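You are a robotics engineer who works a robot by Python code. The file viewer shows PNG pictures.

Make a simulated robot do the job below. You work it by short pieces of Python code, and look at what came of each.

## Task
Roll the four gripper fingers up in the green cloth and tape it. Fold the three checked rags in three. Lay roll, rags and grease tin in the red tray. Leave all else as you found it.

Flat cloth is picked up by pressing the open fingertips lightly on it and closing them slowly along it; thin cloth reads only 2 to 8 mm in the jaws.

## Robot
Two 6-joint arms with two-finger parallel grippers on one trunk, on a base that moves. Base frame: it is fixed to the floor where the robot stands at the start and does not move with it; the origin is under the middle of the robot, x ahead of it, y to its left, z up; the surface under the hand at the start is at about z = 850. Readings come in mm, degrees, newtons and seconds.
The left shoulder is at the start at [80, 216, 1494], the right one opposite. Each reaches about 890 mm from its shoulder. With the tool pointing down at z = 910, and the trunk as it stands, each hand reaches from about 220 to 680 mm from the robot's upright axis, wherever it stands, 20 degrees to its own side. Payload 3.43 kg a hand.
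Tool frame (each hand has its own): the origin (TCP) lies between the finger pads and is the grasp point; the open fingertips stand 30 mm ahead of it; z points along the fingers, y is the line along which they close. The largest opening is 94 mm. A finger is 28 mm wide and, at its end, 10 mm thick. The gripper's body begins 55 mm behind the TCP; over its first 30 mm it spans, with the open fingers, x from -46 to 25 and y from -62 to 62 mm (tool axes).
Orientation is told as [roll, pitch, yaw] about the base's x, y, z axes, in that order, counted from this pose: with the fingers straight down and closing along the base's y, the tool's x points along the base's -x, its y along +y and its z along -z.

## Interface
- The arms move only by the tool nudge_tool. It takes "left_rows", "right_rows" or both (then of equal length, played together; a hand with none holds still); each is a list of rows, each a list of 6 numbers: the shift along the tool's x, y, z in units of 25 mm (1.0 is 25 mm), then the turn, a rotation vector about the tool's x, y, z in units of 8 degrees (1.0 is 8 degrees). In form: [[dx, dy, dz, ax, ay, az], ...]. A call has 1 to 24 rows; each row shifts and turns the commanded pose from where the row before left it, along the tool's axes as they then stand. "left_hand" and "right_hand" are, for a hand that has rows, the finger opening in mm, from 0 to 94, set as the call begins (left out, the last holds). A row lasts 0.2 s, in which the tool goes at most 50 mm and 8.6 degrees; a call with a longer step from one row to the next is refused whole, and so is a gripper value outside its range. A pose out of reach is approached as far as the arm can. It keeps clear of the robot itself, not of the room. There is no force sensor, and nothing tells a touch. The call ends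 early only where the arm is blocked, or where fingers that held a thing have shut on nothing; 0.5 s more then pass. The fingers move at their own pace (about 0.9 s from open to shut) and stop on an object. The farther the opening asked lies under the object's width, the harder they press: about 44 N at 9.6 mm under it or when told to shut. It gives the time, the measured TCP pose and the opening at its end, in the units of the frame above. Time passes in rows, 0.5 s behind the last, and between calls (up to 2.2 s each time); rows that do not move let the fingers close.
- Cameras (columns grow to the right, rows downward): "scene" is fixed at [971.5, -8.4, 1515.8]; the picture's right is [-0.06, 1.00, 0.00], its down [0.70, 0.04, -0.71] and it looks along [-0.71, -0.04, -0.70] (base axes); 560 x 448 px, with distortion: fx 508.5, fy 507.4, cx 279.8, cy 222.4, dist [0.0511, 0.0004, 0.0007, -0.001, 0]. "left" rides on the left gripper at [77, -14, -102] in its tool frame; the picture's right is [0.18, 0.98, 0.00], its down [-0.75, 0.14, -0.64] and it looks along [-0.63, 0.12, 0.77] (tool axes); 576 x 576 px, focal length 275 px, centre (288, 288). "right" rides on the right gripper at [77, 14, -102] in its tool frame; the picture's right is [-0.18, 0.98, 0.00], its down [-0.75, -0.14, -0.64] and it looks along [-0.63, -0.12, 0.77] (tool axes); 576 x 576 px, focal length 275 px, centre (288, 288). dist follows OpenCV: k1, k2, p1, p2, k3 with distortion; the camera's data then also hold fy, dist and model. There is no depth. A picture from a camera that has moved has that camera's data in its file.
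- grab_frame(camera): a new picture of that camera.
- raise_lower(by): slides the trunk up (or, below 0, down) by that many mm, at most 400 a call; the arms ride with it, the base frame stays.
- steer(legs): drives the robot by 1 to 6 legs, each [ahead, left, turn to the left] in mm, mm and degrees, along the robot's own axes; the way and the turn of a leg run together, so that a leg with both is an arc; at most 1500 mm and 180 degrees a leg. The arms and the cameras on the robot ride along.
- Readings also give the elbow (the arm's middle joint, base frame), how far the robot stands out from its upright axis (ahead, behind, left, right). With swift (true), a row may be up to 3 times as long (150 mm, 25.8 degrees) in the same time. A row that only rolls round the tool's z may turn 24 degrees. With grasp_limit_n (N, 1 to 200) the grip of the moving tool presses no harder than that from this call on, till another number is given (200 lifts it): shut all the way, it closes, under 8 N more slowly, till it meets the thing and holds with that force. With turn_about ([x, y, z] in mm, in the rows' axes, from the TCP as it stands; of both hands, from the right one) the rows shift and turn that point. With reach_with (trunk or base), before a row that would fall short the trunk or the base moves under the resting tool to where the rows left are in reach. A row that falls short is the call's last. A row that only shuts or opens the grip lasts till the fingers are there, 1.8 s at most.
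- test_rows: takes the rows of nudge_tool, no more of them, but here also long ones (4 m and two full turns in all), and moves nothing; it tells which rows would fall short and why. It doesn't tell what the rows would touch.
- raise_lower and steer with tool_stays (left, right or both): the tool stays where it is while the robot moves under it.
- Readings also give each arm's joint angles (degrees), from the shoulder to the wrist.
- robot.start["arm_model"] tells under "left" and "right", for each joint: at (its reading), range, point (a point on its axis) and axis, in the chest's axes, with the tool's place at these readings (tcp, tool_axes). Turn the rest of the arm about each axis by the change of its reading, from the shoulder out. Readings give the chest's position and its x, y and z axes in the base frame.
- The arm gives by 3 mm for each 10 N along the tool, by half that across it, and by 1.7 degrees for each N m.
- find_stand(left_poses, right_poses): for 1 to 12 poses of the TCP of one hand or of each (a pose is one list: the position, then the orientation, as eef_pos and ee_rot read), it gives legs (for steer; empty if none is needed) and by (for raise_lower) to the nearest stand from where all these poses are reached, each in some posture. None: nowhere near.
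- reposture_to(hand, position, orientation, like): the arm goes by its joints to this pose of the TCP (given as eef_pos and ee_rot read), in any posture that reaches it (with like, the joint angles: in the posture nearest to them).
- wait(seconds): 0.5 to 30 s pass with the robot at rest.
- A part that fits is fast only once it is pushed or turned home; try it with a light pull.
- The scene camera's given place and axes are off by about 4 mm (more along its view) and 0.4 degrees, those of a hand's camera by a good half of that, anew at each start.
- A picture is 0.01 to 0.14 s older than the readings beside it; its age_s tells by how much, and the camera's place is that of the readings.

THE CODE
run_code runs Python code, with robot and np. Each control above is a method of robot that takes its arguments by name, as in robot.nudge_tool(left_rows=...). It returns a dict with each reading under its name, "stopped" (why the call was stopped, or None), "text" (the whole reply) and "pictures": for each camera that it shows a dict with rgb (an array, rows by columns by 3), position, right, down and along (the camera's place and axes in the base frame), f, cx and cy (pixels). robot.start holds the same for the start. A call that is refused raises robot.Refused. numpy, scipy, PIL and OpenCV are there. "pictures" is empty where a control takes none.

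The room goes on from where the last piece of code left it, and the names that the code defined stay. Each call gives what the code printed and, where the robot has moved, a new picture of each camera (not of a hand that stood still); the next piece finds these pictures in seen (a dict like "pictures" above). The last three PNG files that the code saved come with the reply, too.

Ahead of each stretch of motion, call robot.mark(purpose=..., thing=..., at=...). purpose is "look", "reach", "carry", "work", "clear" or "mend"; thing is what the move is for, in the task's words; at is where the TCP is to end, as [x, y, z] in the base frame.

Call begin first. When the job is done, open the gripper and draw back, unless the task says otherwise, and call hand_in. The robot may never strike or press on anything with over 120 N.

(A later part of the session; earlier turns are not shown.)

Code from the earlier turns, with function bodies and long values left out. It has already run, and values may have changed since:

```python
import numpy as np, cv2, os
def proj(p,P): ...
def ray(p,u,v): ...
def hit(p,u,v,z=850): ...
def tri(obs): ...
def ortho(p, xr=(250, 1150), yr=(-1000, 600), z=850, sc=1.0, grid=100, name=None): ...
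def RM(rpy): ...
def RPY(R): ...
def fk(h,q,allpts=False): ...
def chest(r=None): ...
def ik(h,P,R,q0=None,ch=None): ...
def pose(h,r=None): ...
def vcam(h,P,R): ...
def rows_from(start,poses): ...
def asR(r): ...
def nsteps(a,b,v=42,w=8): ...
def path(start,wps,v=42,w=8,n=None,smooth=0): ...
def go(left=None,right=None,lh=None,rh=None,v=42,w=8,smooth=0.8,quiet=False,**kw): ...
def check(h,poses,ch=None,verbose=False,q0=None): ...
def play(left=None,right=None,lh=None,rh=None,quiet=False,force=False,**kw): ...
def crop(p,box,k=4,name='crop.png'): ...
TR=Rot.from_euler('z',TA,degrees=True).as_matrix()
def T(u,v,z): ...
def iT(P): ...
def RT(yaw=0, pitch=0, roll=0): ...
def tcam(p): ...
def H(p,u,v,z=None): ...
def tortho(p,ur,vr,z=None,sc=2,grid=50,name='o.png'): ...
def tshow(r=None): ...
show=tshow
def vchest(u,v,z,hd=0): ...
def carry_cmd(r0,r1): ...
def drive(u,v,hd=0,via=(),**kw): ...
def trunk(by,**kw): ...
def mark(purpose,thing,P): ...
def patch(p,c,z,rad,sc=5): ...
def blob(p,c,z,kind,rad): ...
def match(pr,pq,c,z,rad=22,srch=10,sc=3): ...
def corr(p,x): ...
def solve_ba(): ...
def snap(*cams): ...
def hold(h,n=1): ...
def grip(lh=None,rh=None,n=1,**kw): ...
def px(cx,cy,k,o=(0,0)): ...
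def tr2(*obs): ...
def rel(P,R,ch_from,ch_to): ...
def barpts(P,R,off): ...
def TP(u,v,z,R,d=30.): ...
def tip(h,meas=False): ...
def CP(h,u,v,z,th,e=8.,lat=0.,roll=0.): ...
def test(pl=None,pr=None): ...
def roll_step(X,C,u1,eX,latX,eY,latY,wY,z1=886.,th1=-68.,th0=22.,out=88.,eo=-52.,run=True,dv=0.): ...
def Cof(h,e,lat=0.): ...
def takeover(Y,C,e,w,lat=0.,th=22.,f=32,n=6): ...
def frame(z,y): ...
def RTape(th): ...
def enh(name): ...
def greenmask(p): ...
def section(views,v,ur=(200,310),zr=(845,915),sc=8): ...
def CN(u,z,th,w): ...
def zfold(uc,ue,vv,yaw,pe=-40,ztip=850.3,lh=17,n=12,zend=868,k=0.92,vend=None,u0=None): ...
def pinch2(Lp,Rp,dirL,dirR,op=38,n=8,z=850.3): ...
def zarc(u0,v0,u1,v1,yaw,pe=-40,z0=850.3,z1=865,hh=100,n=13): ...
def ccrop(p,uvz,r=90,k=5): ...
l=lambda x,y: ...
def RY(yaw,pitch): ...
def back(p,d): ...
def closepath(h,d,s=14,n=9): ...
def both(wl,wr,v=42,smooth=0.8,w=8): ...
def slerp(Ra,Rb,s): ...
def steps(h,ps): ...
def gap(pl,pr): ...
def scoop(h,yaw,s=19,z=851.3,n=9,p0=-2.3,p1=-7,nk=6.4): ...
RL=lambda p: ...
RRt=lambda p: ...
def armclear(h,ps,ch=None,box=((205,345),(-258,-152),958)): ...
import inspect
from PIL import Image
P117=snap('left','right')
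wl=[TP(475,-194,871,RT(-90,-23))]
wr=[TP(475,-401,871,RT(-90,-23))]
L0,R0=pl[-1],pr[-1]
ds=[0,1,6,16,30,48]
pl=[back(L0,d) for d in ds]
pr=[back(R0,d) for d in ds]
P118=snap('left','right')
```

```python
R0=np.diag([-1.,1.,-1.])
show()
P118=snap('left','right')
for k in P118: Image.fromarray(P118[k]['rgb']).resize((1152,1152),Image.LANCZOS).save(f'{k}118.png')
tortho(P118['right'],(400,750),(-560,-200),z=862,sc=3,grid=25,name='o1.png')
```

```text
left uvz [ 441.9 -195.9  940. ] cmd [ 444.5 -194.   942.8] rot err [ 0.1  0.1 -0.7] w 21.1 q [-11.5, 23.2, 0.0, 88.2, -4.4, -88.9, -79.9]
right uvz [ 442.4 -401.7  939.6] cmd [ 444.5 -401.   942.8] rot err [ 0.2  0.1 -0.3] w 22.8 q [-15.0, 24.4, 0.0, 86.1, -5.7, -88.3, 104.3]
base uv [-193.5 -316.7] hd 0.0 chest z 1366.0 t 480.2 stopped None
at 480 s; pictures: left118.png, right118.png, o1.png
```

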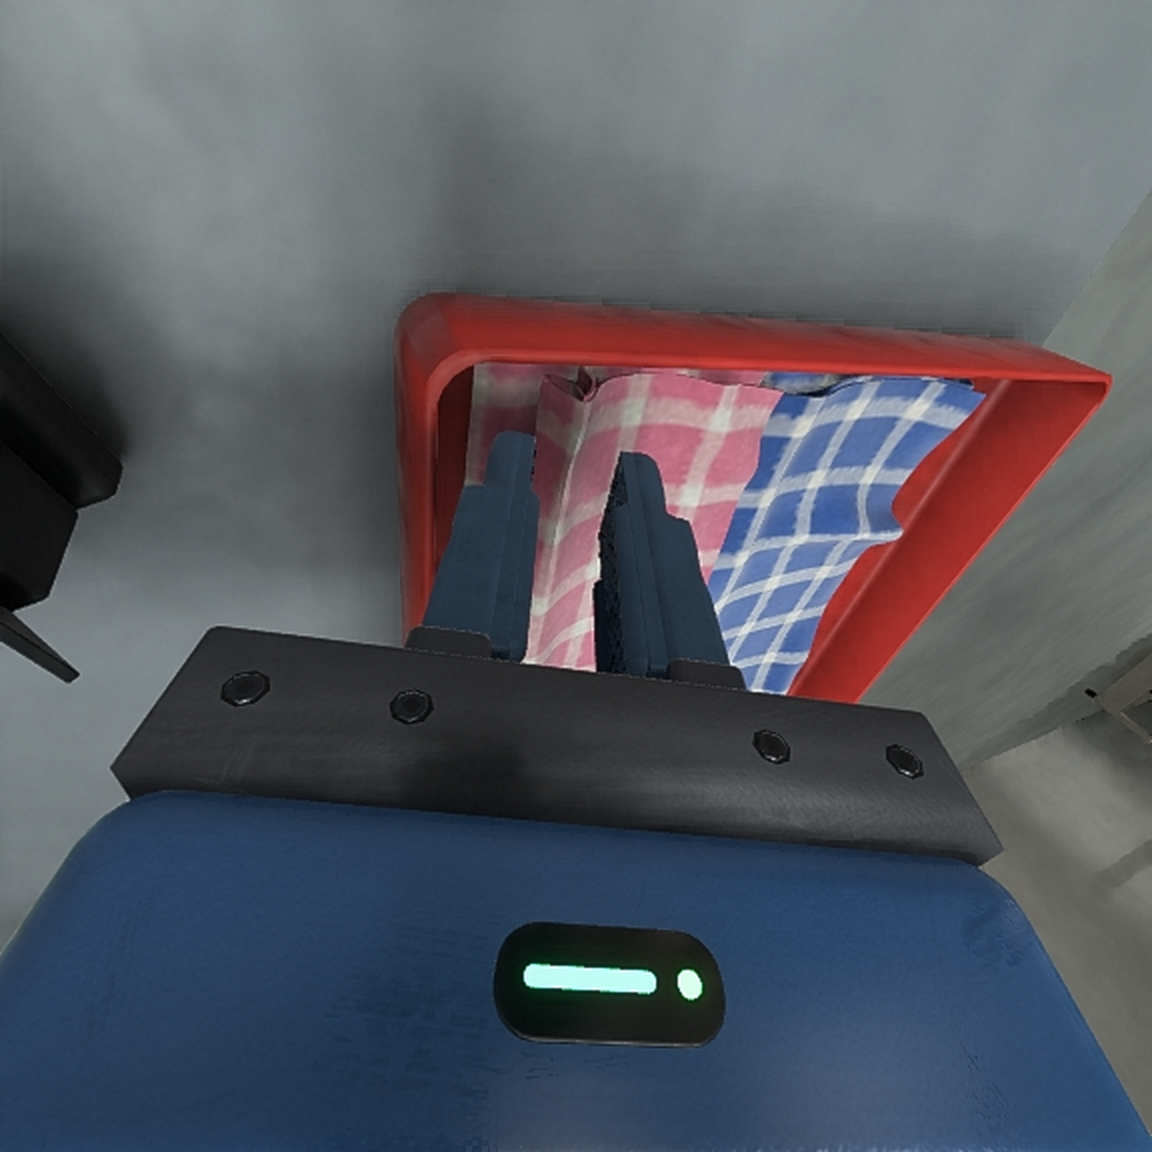

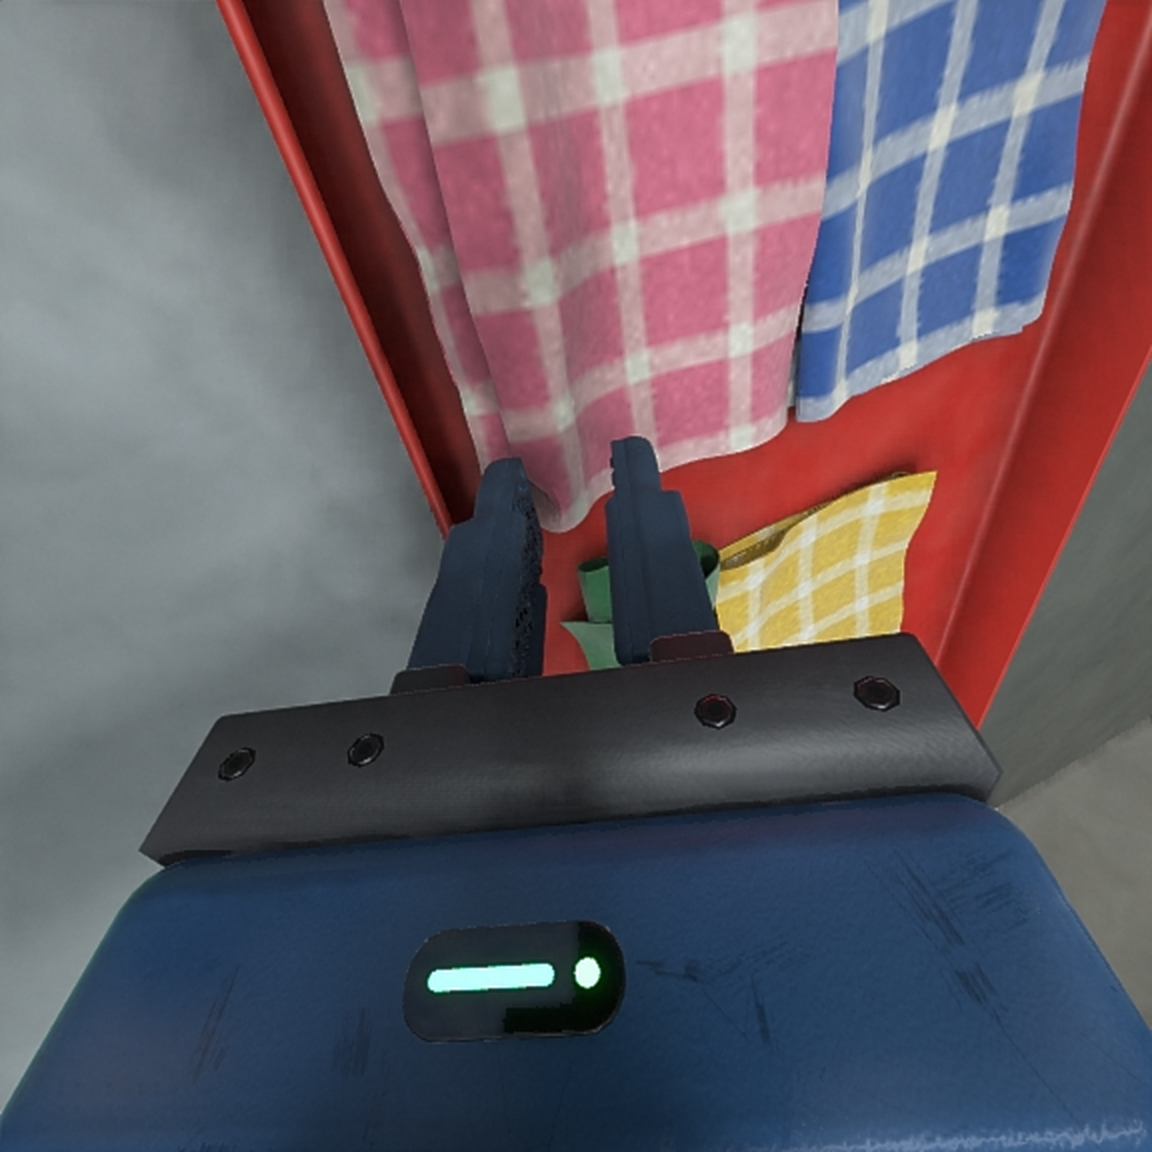

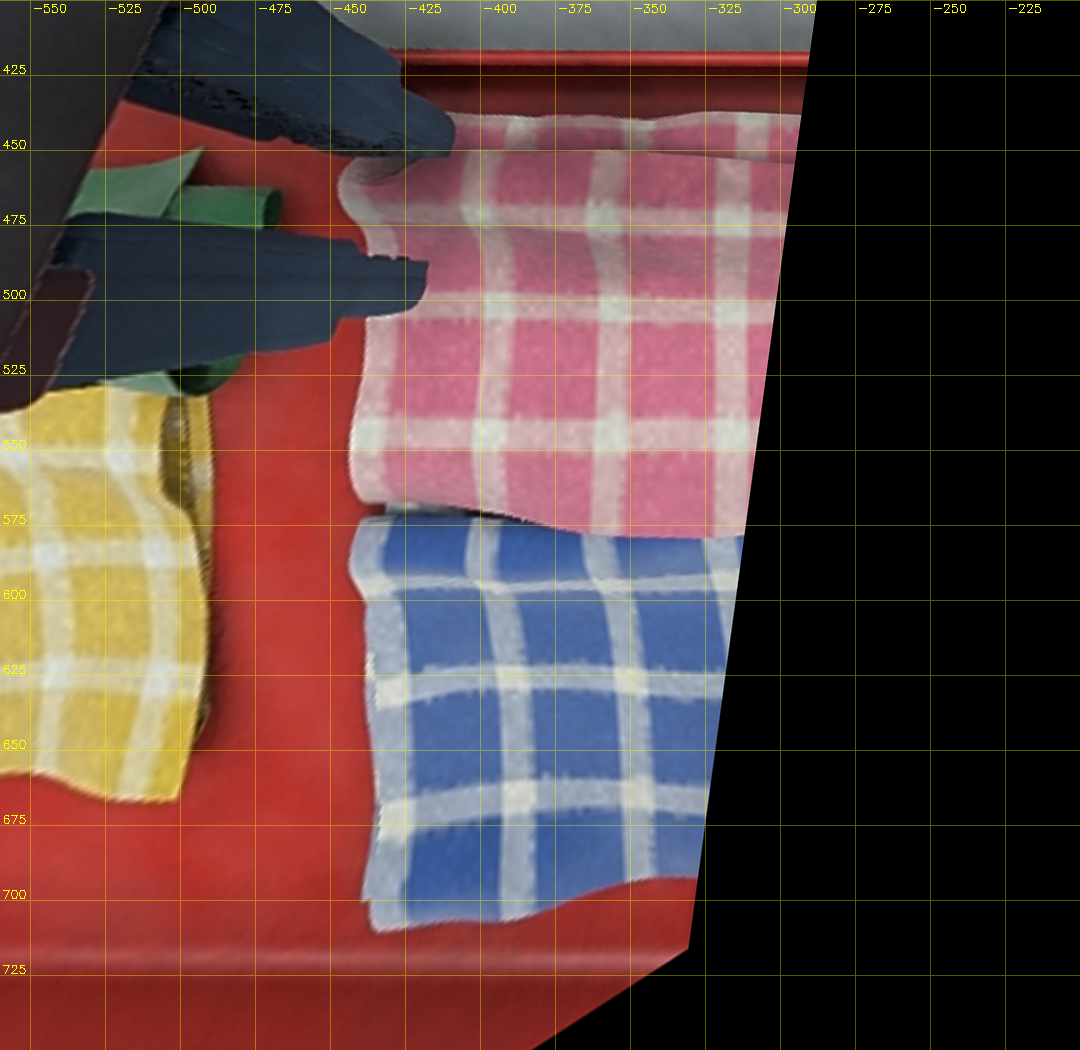

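```python
crop(P118['left'],(220,160,420,360),k=6,name='c1.png')
tortho(P118['left'],(400,750),(-360,-140),z=865,sc=3,grid=25,name='o2.png')
crop(P118['right'],(200,120,420,300),k=5,name='c2.png')
```

```text
at 480 s; pictures: c1.png, o2.png, c2.png
```

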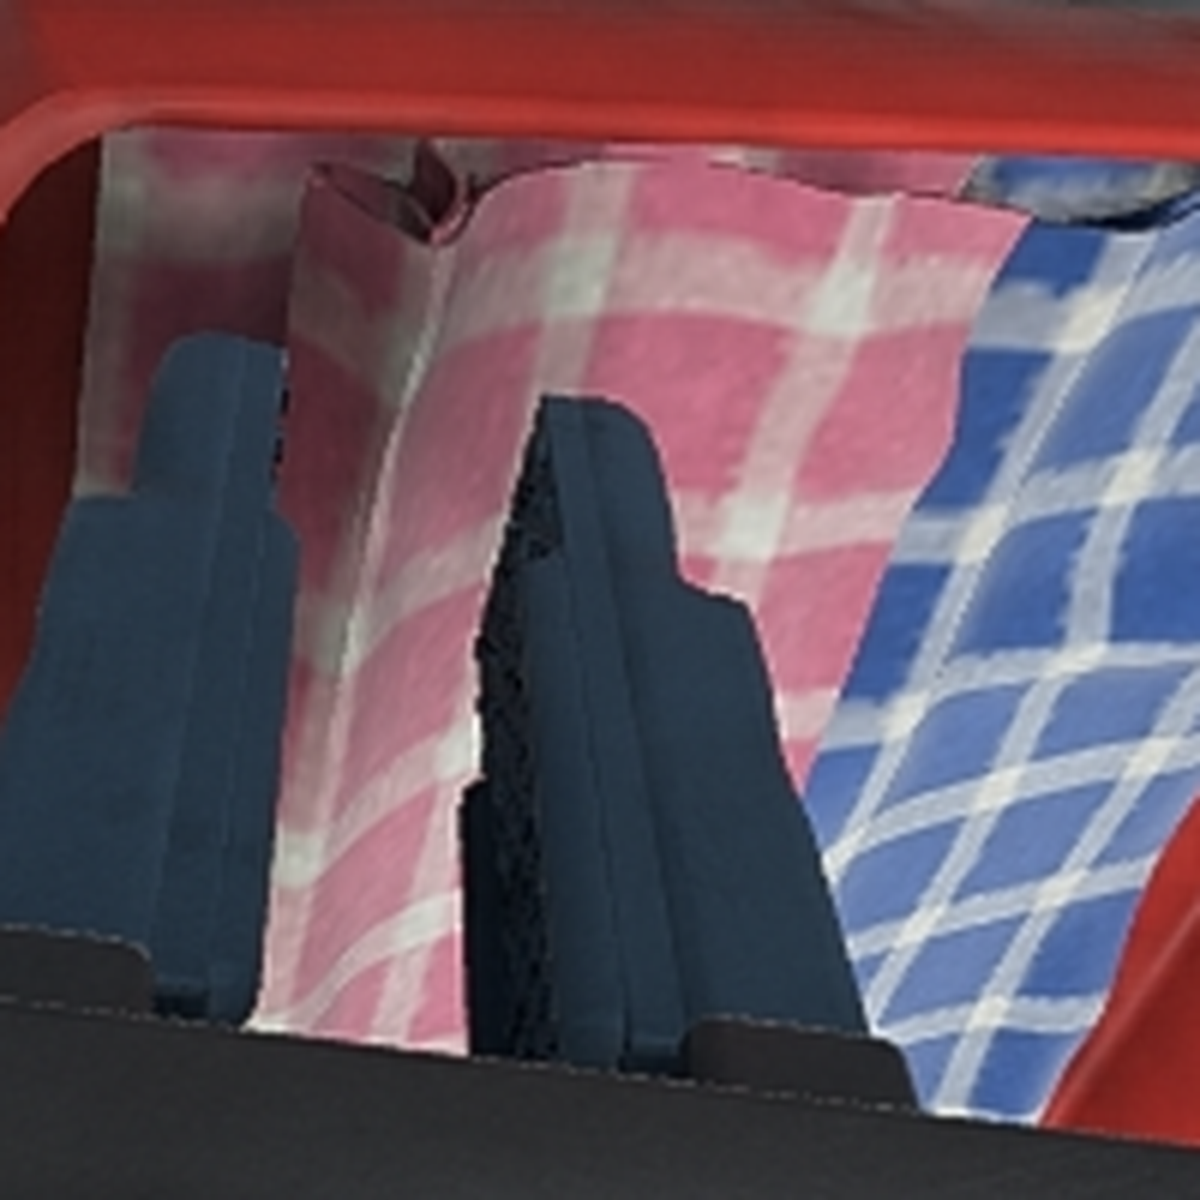

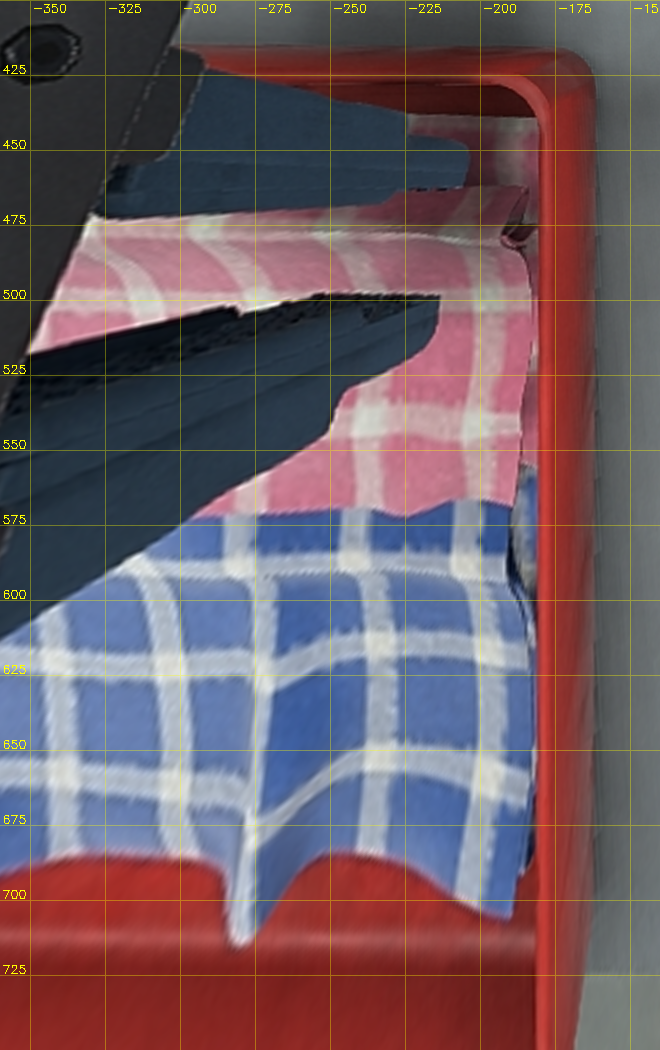

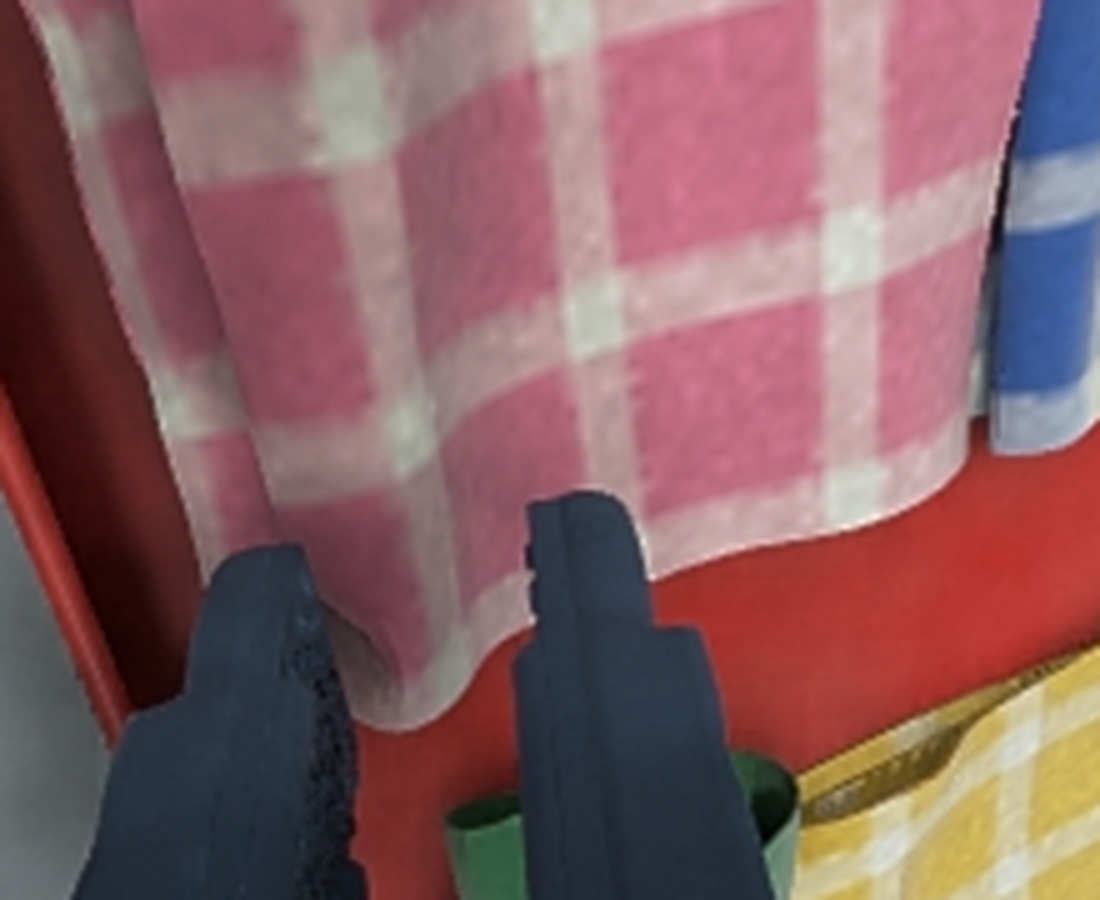

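```python
S=snap('scene')['scene']
crop(S,(228,285,288,350),k=16,name='c1.png')
crop(P118['right'],(330,130,530,330),k=6,name='c2.png')
crop(P117['right'],(360,150,560,350),k=6,name='c3.png')
```

```text
at 480 s; pictures: c1.png, c2.png, c3.png
```

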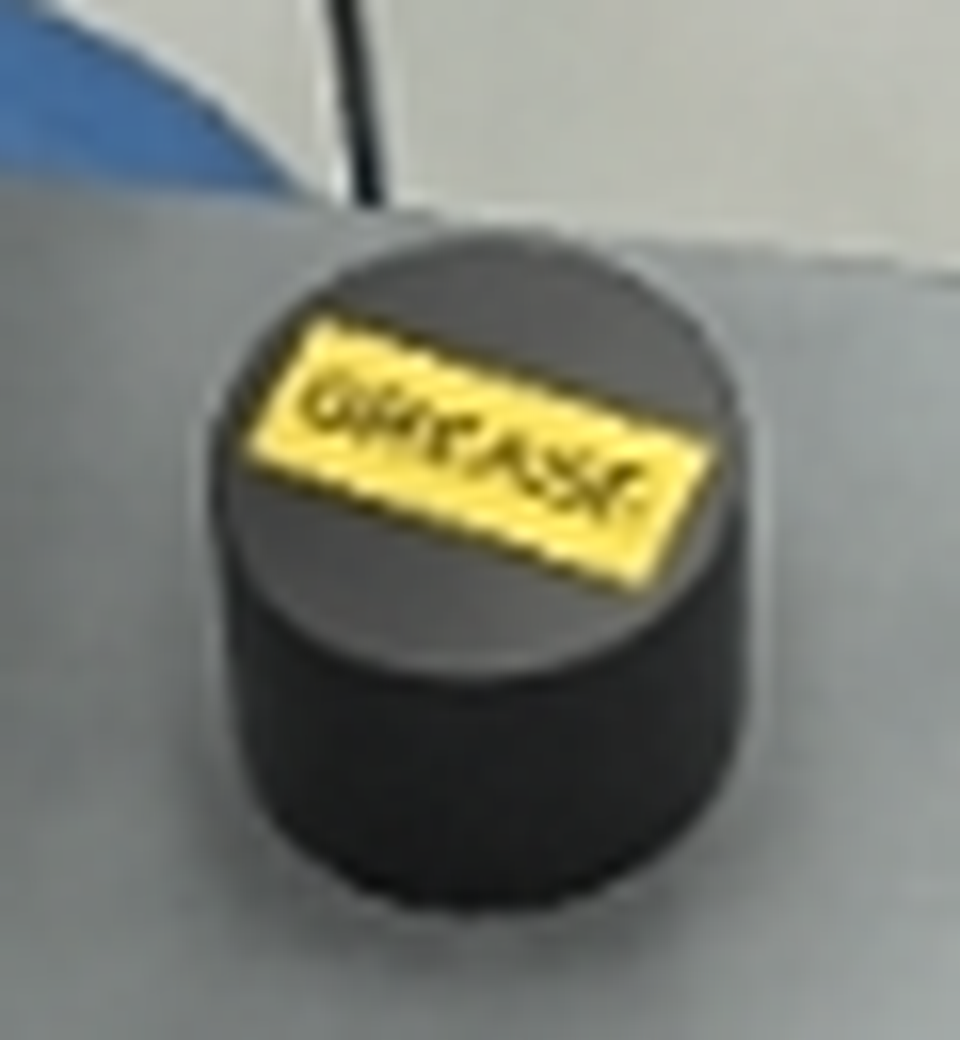

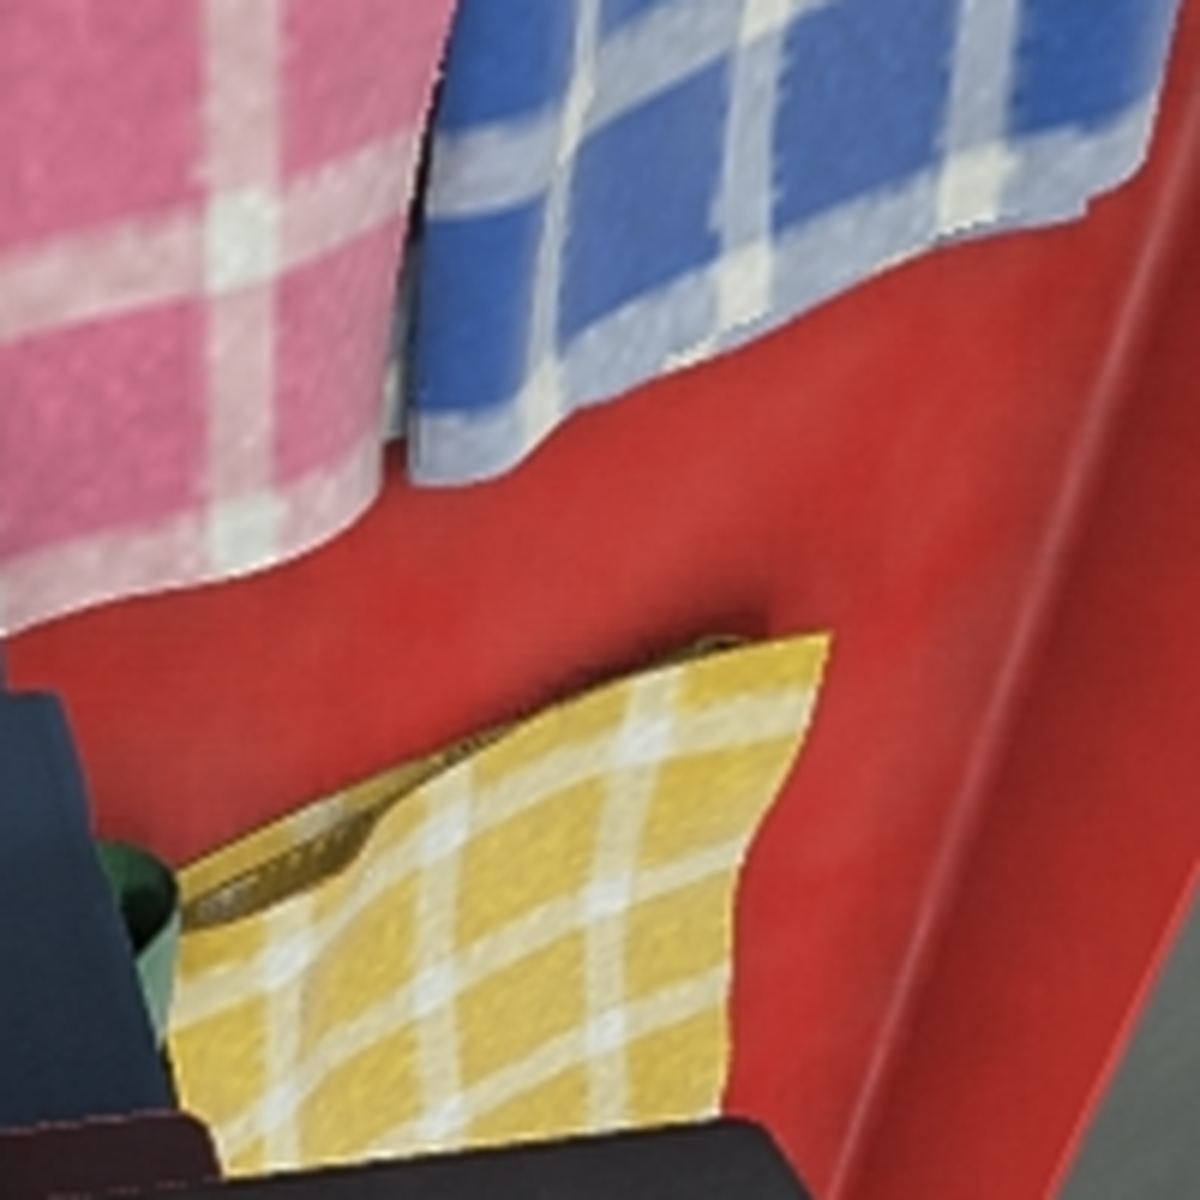

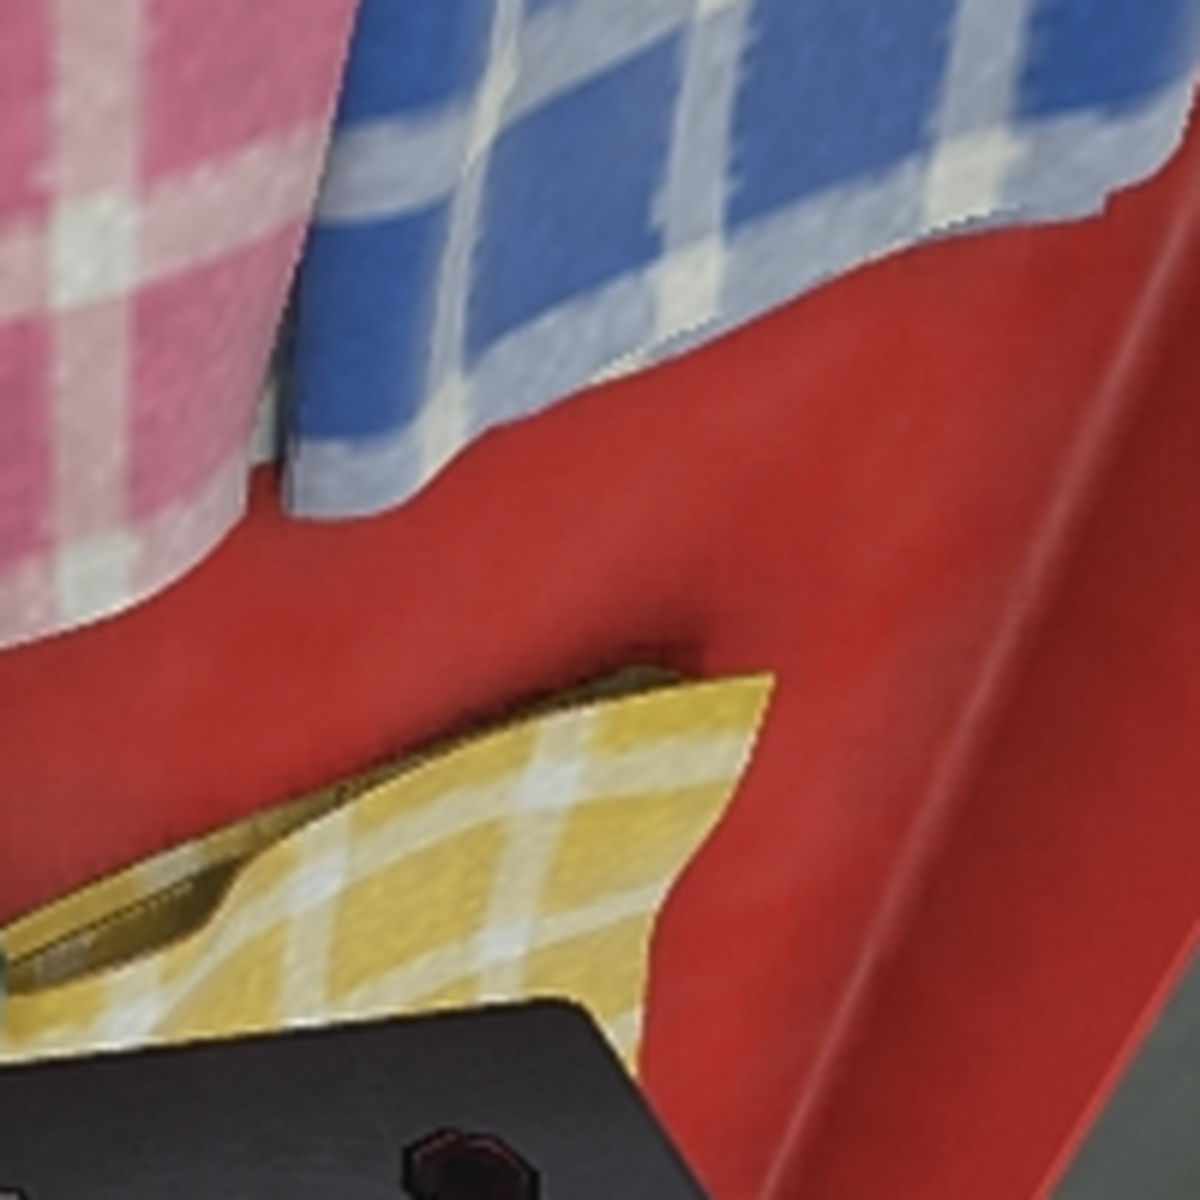

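```python
def cp(x,y,k,o): return (o[0]+x/k-0.5, o[1]+y/k-0.5)
o=(228,285)
print('bottom front',H(S,*cp(480,912,16,o),851))
for z in (875,880,885,890):
    a=H(S,*cp(213,470,16,o),z); b=H(S,*cp(748,450,16,o),z); c=H(S,*cp(480,682,16,o),z); d=H(S,*cp(495,232,16,o),z)
    print(z,a,b,c,d,np.linalg.norm(np.array(a)-b),np.linalg.norm(np.array(c)-d))
try:
    print(px(480,912,16,o))
except Exception as e: print(e)
prs={'ycorner':((830,633),(773,675)),'blue step':((1087,212),(1107,208)),'blue corner':((412,482),(287,512)),'blue under':((385,440),(250,463)),'blue mid':((575,410),(492,428)),'y loop':((710,640),(635,668))}
for k,(a,b) in prs.items():
    try:
        print(k,tr2((P118['right'],*cp(*a,6,(330,130))),(P117['right'],*cp(*b,6,(360,150)))))
    except Exception as e:
        print(k,e)
for a in [(180,870),(300,810),(430,755),(560,700),(710,636)]:
    print('yellow bottom',H(P118['right'],*cp(*a,6,(330,130)),857))
for a in [(0,635),(130,597),(260,568),(370,505),(490,480),(575,410),(740,340),(940,243),(1087,212)]:
    print('pink/blue',H(P118['right'],*cp(*a,6,(330,130)),866))
```

```text
bottom front [ 80.21968545 -54.15219695 851.        ]
875 [ 50.95367357 -83.9138565  875.        ] [ 42.05462232 -34.0087681  875.        ] [ 70.95566098 -54.96353717 875.        ] [ 19.98438463 -61.98817052 875.        ] 50.69231658701147 51.45305128124437
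880 [ 54.39234622 -82.98642526 880.        ] [ 45.56270588 -33.4705871  880.        ] [ 74.23832192 -54.26191294 880.        ] [ 23.66461187 -61.23175549 880.        ] 50.29692612251586 51.05172723027326
885 [ 57.83101887 -82.05899402 885.        ] [ 49.07078945 -32.9324061  885.        ] [ 77.52098286 -53.5602887  885.        ] [ 27.34483911 -60.47534045 885.        ] 49.90153565802023 50.650403179302295
890 [ 61.26969152 -81.13156279 890.        ] [ 52.57887301 -32.39422509 890.        ] [ 80.80364379 -52.85866447 890.        ] [ 31.02506634 -59.71892541 890.        ] 49.506145193524624 50.24907912833121
(257.5, 341.5)
ycorner too many values to unpack (expected 2)
blue step too many values to unpack (expected 2)
blue corner too many values to unpack (expected 2)
blue under too many values to unpack (expected 2)
blue mid too many values to unpack (expected 2)
y loop too many values to unpack (expected 2)
yellow bottom [ 535.57798191 -495.515607    857.        ]
yellow bottom [ 558.68581878 -493.94539855  857.        ]
yellow bottom [ 584.51973665 -494.28637814  857.        ]
yellow bottom [ 611.30875271 -494.63996399  857.        ]
yellow bottom [ 643.45142434 -494.94694383  857.        ]
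pink/blue [ 503.89813696 -435.15922115  866.        ]
pink/blue [ 523.69801406 -437.17379497  866.        ]
pink/blue [ 544.40484387 -440.66369101  866.        ]
pink/blue [ 562.50779288 -437.74378508  866.        ]
pink/blue [ 583.25575221 -441.3654759   866.        ]
pink/blue [ 597.38857981 -435.67385232  866.        ]
pink/blue [ 626.83548738 -434.96822504  866.        ]
pink/blue [ 663.56677685 -432.09967274  866.        ]
pink/blue [ 694.31527887 -436.60306881  866.        ]
at 480 s; pictures: none, as the robot has not moved
```

```python
for j in robot.start['arm_model']['left']['joints'] if 'joints' in robot.start['arm_model']['left'] else robot.start['arm_model']['left']:
    print(j)
print(RT(0,-30).round(2)); print(RY(0,-30).round(2)); print(RT(-90,-30).round(2)); print(RY(-90,-30).round(2))
print(chest())
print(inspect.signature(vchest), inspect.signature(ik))
```

```text
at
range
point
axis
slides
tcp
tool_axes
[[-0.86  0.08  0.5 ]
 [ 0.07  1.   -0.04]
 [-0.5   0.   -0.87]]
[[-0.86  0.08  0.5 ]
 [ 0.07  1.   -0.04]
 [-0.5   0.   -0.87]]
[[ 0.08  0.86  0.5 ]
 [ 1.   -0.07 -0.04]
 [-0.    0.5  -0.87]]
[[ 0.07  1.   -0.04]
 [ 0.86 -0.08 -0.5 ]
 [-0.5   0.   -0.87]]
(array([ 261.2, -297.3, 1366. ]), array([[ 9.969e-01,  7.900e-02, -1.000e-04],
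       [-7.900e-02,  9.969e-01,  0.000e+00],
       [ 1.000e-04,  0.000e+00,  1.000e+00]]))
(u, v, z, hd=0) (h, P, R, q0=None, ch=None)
at 480 s; pictures: none, as the robot has not moved
```

```python
print(robot.start['arm_model']['left']['range'])
for tl in (20,25,30,35):
    for z in (875,910,940,970):
        print(tl,z,check('left',[TP(62,-57,z,RT(0,-tl))]))
print('place')
for tl in (25,30,35):
    for cz in (1366,1320):
        for z in (882,930):
            print(tl,cz,z,check('left',[TP(618,-465,z,RT(0,-tl))],vchest(-190,-670,cz)))
```

```text
[[-107.0, 107.0], [-66.0, 124.0], [0.0, 0.0], [2.0, 147.0], [-164.0, 164.0], [-115.0, 115.0], [-172.0, 172.0]]
20 875 (0, np.float64(4.1), array([ 23.1, -42. ,   0. , 142.9,   7.7, -82.5, -22.8]))
20 910 (10.1, np.float64(0.0), array([ 24. , -40.2,   0. , 147. ,   8.3, -88.7, -22.8]))
20 940 (36.3, np.float64(0.0), array([ 26.7, -35.5,   0. , 147. ,  10.6, -95.8, -24.5]))
20 970 (59.8, np.float64(0.0), array([  29.1,  -27.5,    0. ,  147. ,   13.4, -108.4,  -24.6]))
25 875 (0, np.float64(4.4), array([ 28. , -45.5,   0. , 142.6,  11.8, -74.9, -28.8]))
25 910 (9.1, np.float64(0.0), array([ 29.3, -44.7,   0. , 147. ,  12.6, -80.3, -29. ]))
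25 940 (36.3, np.float64(0.0), array([ 34.7, -42. ,   0. , 147. ,  16.9, -84.6, -33.7]))
25 970 (61.8, np.float64(0.0), array([ 42. , -36.3,   0. , 147. ,  22.7, -94.9, -38.3]))
30 875 (0, np.float64(5.4), array([ 34.9, -48.7,   0. , 141.6,  17.8, -68.6, -37.7]))
30 910 (4.8, np.float64(0.0), array([ 36. , -48.6,   0. , 147. ,  18.1, -73.9, -37.2]))
30 940 (31.7, np.float64(0.0), array([ 44. , -47.5,   0. , 147. ,  24.3, -77.1, -45.2]))
30 970 (57.4, np.float64(0.0), array([ 55.1, -44.7,   0. , 147. ,  32.1, -85.3, -54.2]))
35 875 (0, np.float64(6.9), array([ 44.7, -51.1,   0. , 140.1,  26.3, -65. , -50.7]))
35 910 (0, np.float64(0.4), array([ 44.7, -51.7,   0. , 146.6,  25.3, -70.2, -48. ]))
35 940 (23.9, np.float64(0.0), array([ 54.3, -51.2,   0. , 147. ,  32.1, -74.8, -57.4]))
35 970 (48.9, np.float64(0.0), array([ 67.2, -49.7,   0. , 147. ,  39.8, -83.7, -67.8]))
place
25 1366 882 (0, np.float64(18.6), array([ -1. ,  57. ,   0. ,  20.6,  -0.5, -52.5,   1.2]))
25 1366 930 (0, np.float64(37.8), array([ -1. ,  51.8,   0. ,  39.8,  -0.5, -66.6,   1.1]))
25 1320 882 (0, np.float64(37.3), array([ -1. ,  51.8,   0. ,  39.3,  -0.5, -66.2,   1.1]))
25 1320 930 (0, np.float64(39.9), array([ -1. ,  51.6,   0. ,  48.5,  -0.4, -75.1,   1. ]))
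30 1366 882 (0, np.float64(34.1), array([ -1. ,  48.3,   0. ,  36.1,  -0.6, -54.5,   1.2]))
30 1366 930 (0, np.float64(46.3), array([ -1. ,  46.5,   0. ,  48.3,  -0.6, -64.8,   1.1]))
30 1320 882 (0, np.float64(45.9), array([ -1. ,  46.5,   0. ,  47.9,  -0.6, -64.5,   1.1]))
30 1320 930 (0, np.float64(42.3), array([ -1. ,  46.9,   0. ,  55.8,  -0.5, -72.7,   1. ]))
35 1366 882 (0, np.float64(41.8), array([ -1. ,  43.3,   0. ,  43.8,  -0.8, -52.1,   1.3]))
35 1366 930 (0, np.float64(52.4), array([ -1. ,  42.2,   0. ,  54.4,  -0.7, -61.6,   1.2]))
35 1320 882 (0, np.float64(52.0), array([ -1. ,  42.2,   0. ,  54. ,  -0.7, -61.3,   1.2]))
35 1320 930 (0, np.float64(45.7), array([ -1. ,  42.9,   0. ,  61.4,  -0.6, -69.3,   1.1]))
at 480 s; pictures: none, as the robot has not moved
```

```python
wl=[TP(445,-192,955,RT(-80,-23)),TP(420,-180,1000,RT(-45,-20)),TP(395,-170,1020,RT(0,-15))]
wr=[TP(445,-403,955,RT(-80,-23)),TP(420,-425,1000,RT(-45,-20)),TP(385,-450,1020,RT(0,-15))]
pl,pr=both(wl,wr,v=30)
print(len(pl),test(pl,pr)); print(gap(pl,pr)); print(armclear('left',pl)); print(check('left',pl),check('right',pr))
ch2=vchest(-190,-640,1366)
for z in (875,930,980):
    print(check('left',[TP(58,-52,z,RT(62,-30))],ch2))
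print(check('left',[TP(618,-465,882,RT(0,-30))],ch2))
print(RT(62,-30).round(2), TR if not callable(TR) else '')
```

```text
12 left hand would fall short: row 12 (row 12: joint 5 at its end (1 is at the shoulder); short by 5.0 mm and 4.0 degrees; the last pose is in reach with the trunk moved by 50.0 mm; with reach_with the robot looks for a place from which the rows are in reach)
right hand would fall short: row 11, 12 (row 11: joint 5 at its end (1 is at the shoulder); short by 6.0 mm and 4.0 degrees; the last pose is in reach with the trunk moved by 50.0 mm; with reach_with the robot looks for a place from which the rows are in reach)
[135, 136, 134, 134, 138, 144, 153, 165, 165, 163, 165, 170]
(99, array([  86., -130., 1055.]))
(9.6, np.float64(0.0), array([  -9.1,   25.4,    0. ,  106.6,   -2.7, -115. ,    7.6])) (12.0, np.float64(0.0), array([ -10.3,   24.1,    0. ,  108.5,   -3. , -115. ,    8.5]))
(0, np.float64(11.8), array([  82.7,    4.2,    0. ,  105.3,   30.6, -103.2,  -11.9]))
(0, np.float64(3.4), array([  82.7,    6.9,    0. ,  112.4,   32.2, -111.6,   -6.6]))
(12.6, np.float64(0.0), array([  82.8,    8.6,    0. ,  118.3,   34.5, -115. ,   -1.9]))
(0, np.float64(33.1), array([ -3.8,  48.8,   0. ,  35.1,  -2.4, -54.1,   4.7]))
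[[-0.47 -0.73  0.5 ]
 [-0.85  0.53 -0.04]
 [-0.23 -0.44 -0.87]] [[ 0.99705275  0.07671903  0.        ]
 [-0.07671903  0.99705275 -0.        ]
 [-0.          0.          1.        ]]
at 480 s; pictures: scene
```

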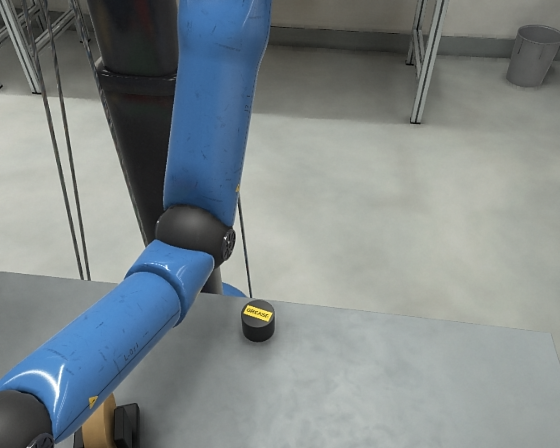

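```python
wl=[TP(447,-192,952,RT(-80,-24)),TP(440,-185,990,RT(-45,-27)),TP(430,-180,1005,RT(0,-28))]
wr=[TP(447,-403,952,RT(-80,-24)),TP(435,-425,990,RT(-45,-27)),TP(415,-450,1005,RT(0,-28))]
pl,pr=both(wl,wr,v=30)
print(len(pl),test(pl,pr)); print(gap(pl,pr)); print(armclear('left',pl)); print(check('left',pl),check('right',pr))
for z in (875,930,980):
    print(check('left',[TP(58,-52,z,RY(62,-30))],ch2))
print(RY(62,-30).round(2))
```

```text
12 every row is in reach
[135, 135, 131, 131, 134, 140, 149, 160, 157, 154, 156, 160]
(98, array([  65., -131., 1043.]))
(0, np.float64(14.2), array([ -10.6,   22. ,    0. ,  106.5,   -5.1, -100.8,    8.6])) (0, np.float64(13.0), array([ -10.8,   20. ,    0. ,  109.6,   -5.1, -102. ,    8.4]))
(0, np.float64(27.6), array([ 67.7,  -9. ,   0. , 119.4,   2.9, -80.5,  -5.4]))
(0, np.float64(20.0), array([ 67.7,  -6. ,   0. , 127. ,   2.8, -91.1,  -4.9]))
(0, np.float64(13.8), array([  67.7,   -1.7,    0. ,  132.7,    2.9, -101.2,   -4.4]))
[[-0.46 -0.84  0.27]
 [-0.73  0.54  0.42]
 [-0.5   0.   -0.87]]
at 480 s; pictures: scene
```

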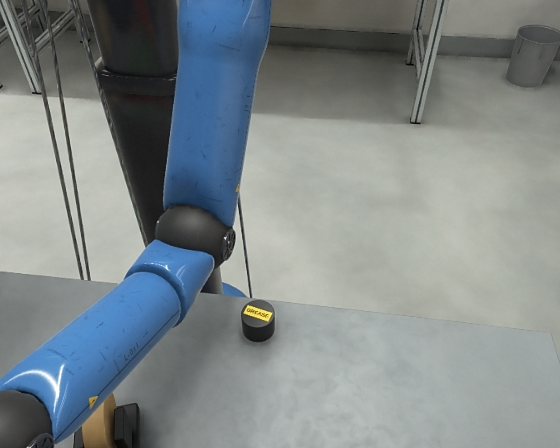

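```python
mark('clear','pink checked rag',pl[-1][0])
play(pl,pr)
P119=snap('left','right')
for k in P119: Image.fromarray(P119[k]['rgb']).resize((1152,1152),Image.LANCZOS).save(f'{k}119.png')
```

```text
left uvz [ 414.  -181.9 1028.3] cmd [ 415.9 -180.  1031.5] rot err [ 0.3  0.1 -0.6] w 21.1 q [-10.9, 21.5, 0.0, 106.7, -5.3, -100.7, 8.2]
right uvz [ 399.  -451.8 1027.7] cmd [ 400.9 -450.  1031.5] rot err [ 0.3  0.2 -0.3] w 22.8 q [-10.6, 19.5, 0.0, 109.8, -4.9, -101.9, 8.6]
base uv [-193.5 -316.7] hd 0.0 chest z 1366.0 t 483.0 stopped None
at 483 s; pictures: scene, right, left, left119.png, right119.png
```

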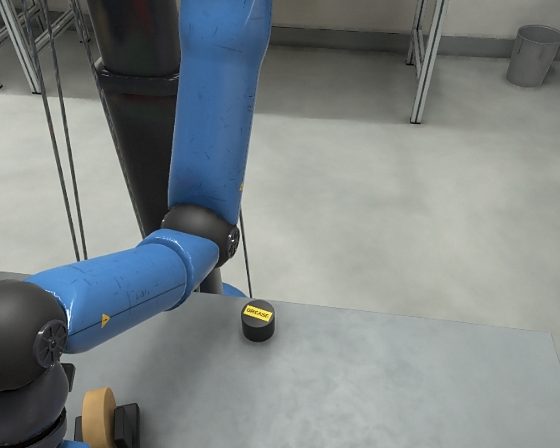

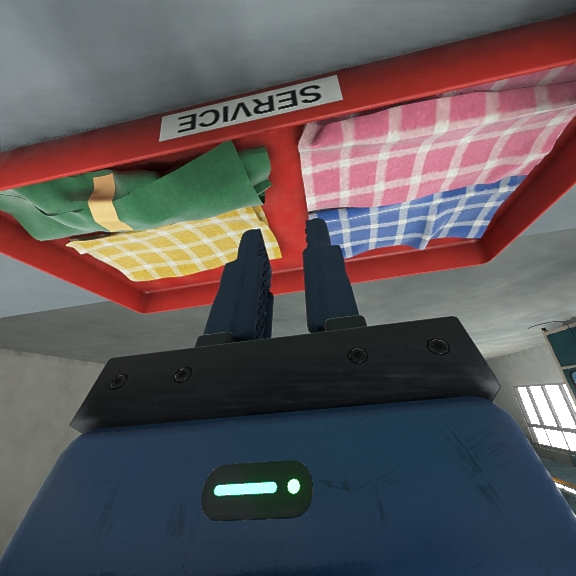

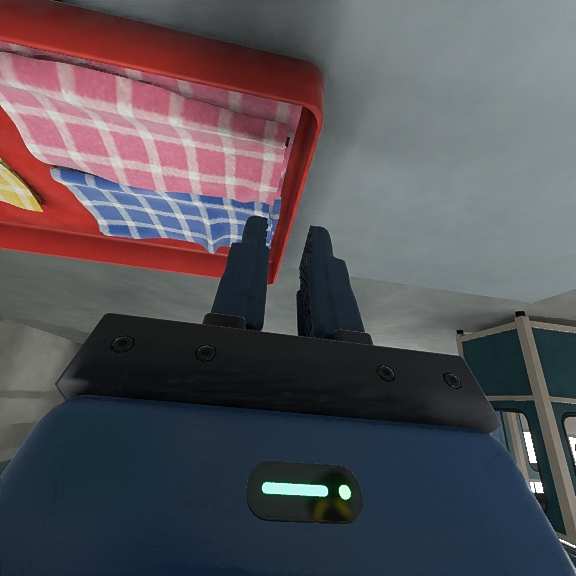

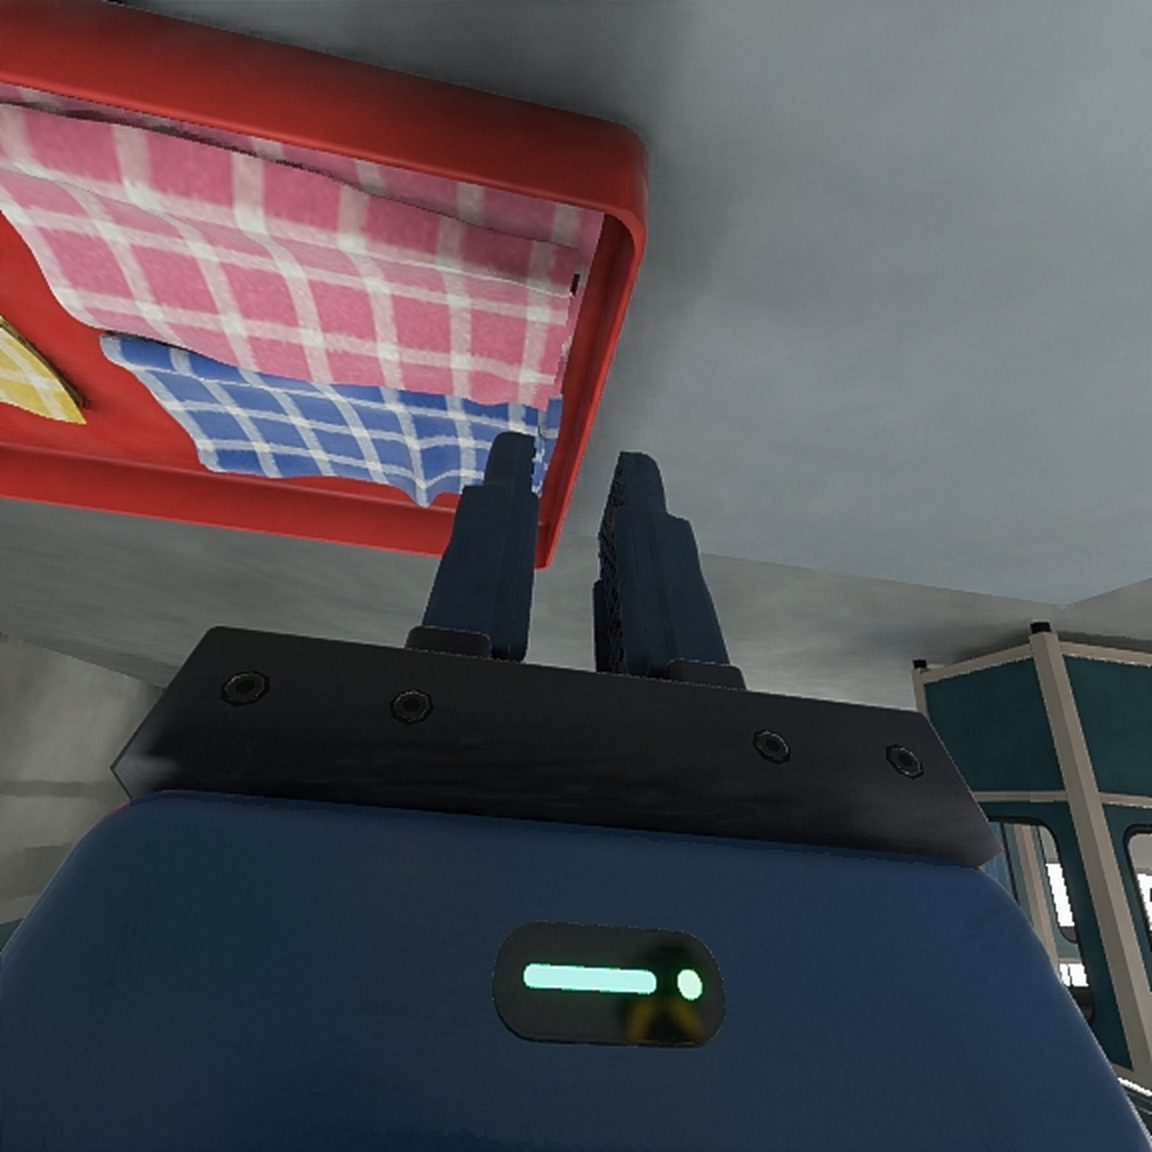

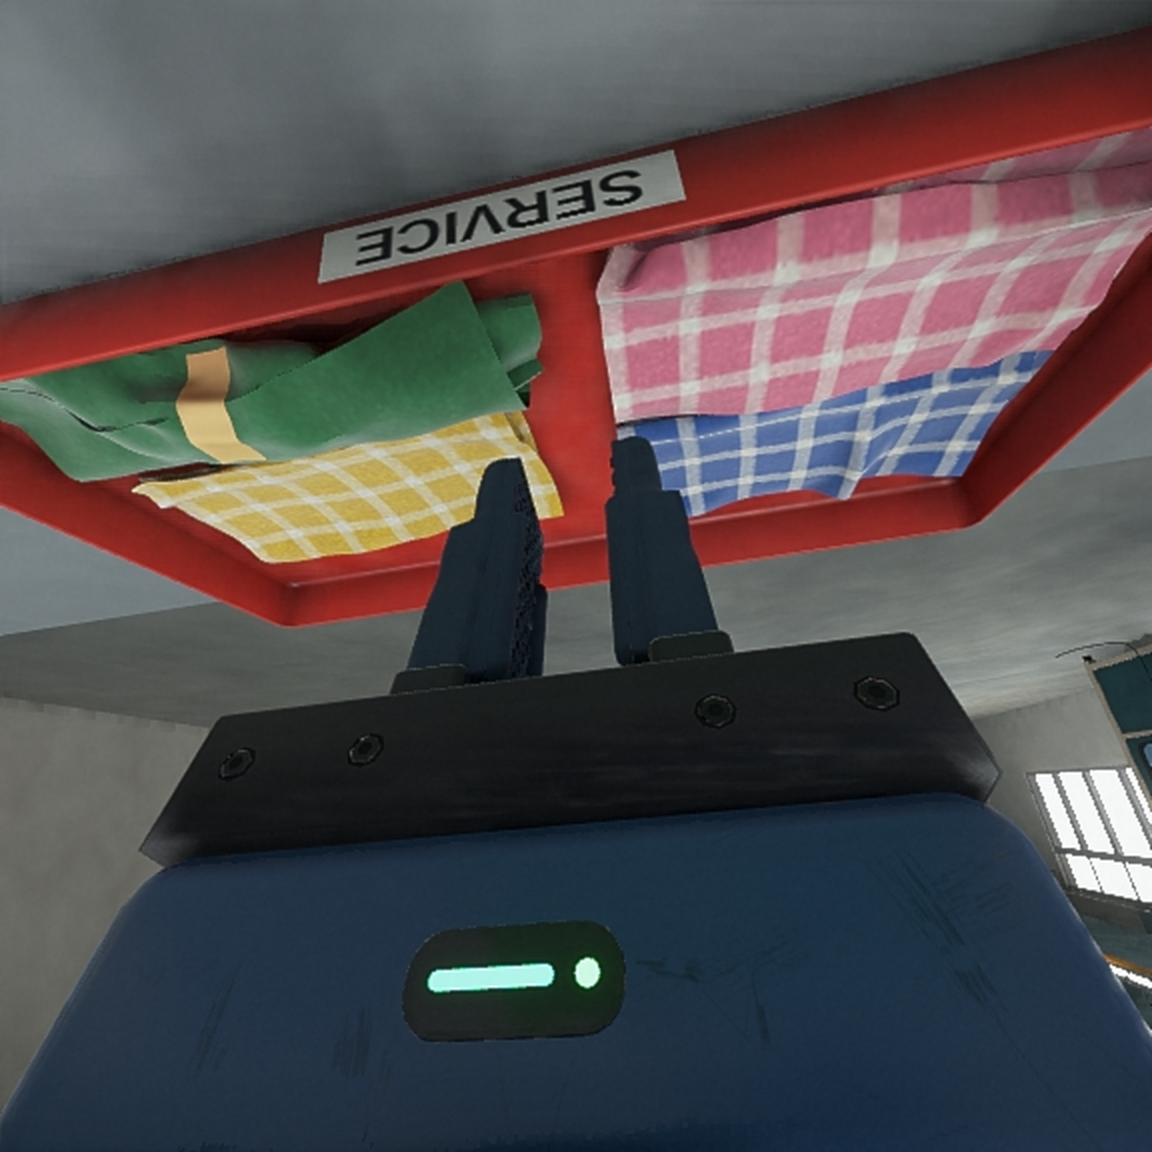

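```python
tortho(P119['right'],(410,740),(-500,-150),z=868,sc=3,grid=25,name='o1.png')
tortho(P119['left'],(410,740),(-500,-150),z=868,sc=3,grid=25,name='o2.png')
```

```text
at 483 s; pictures: o1.png, o2.png
```

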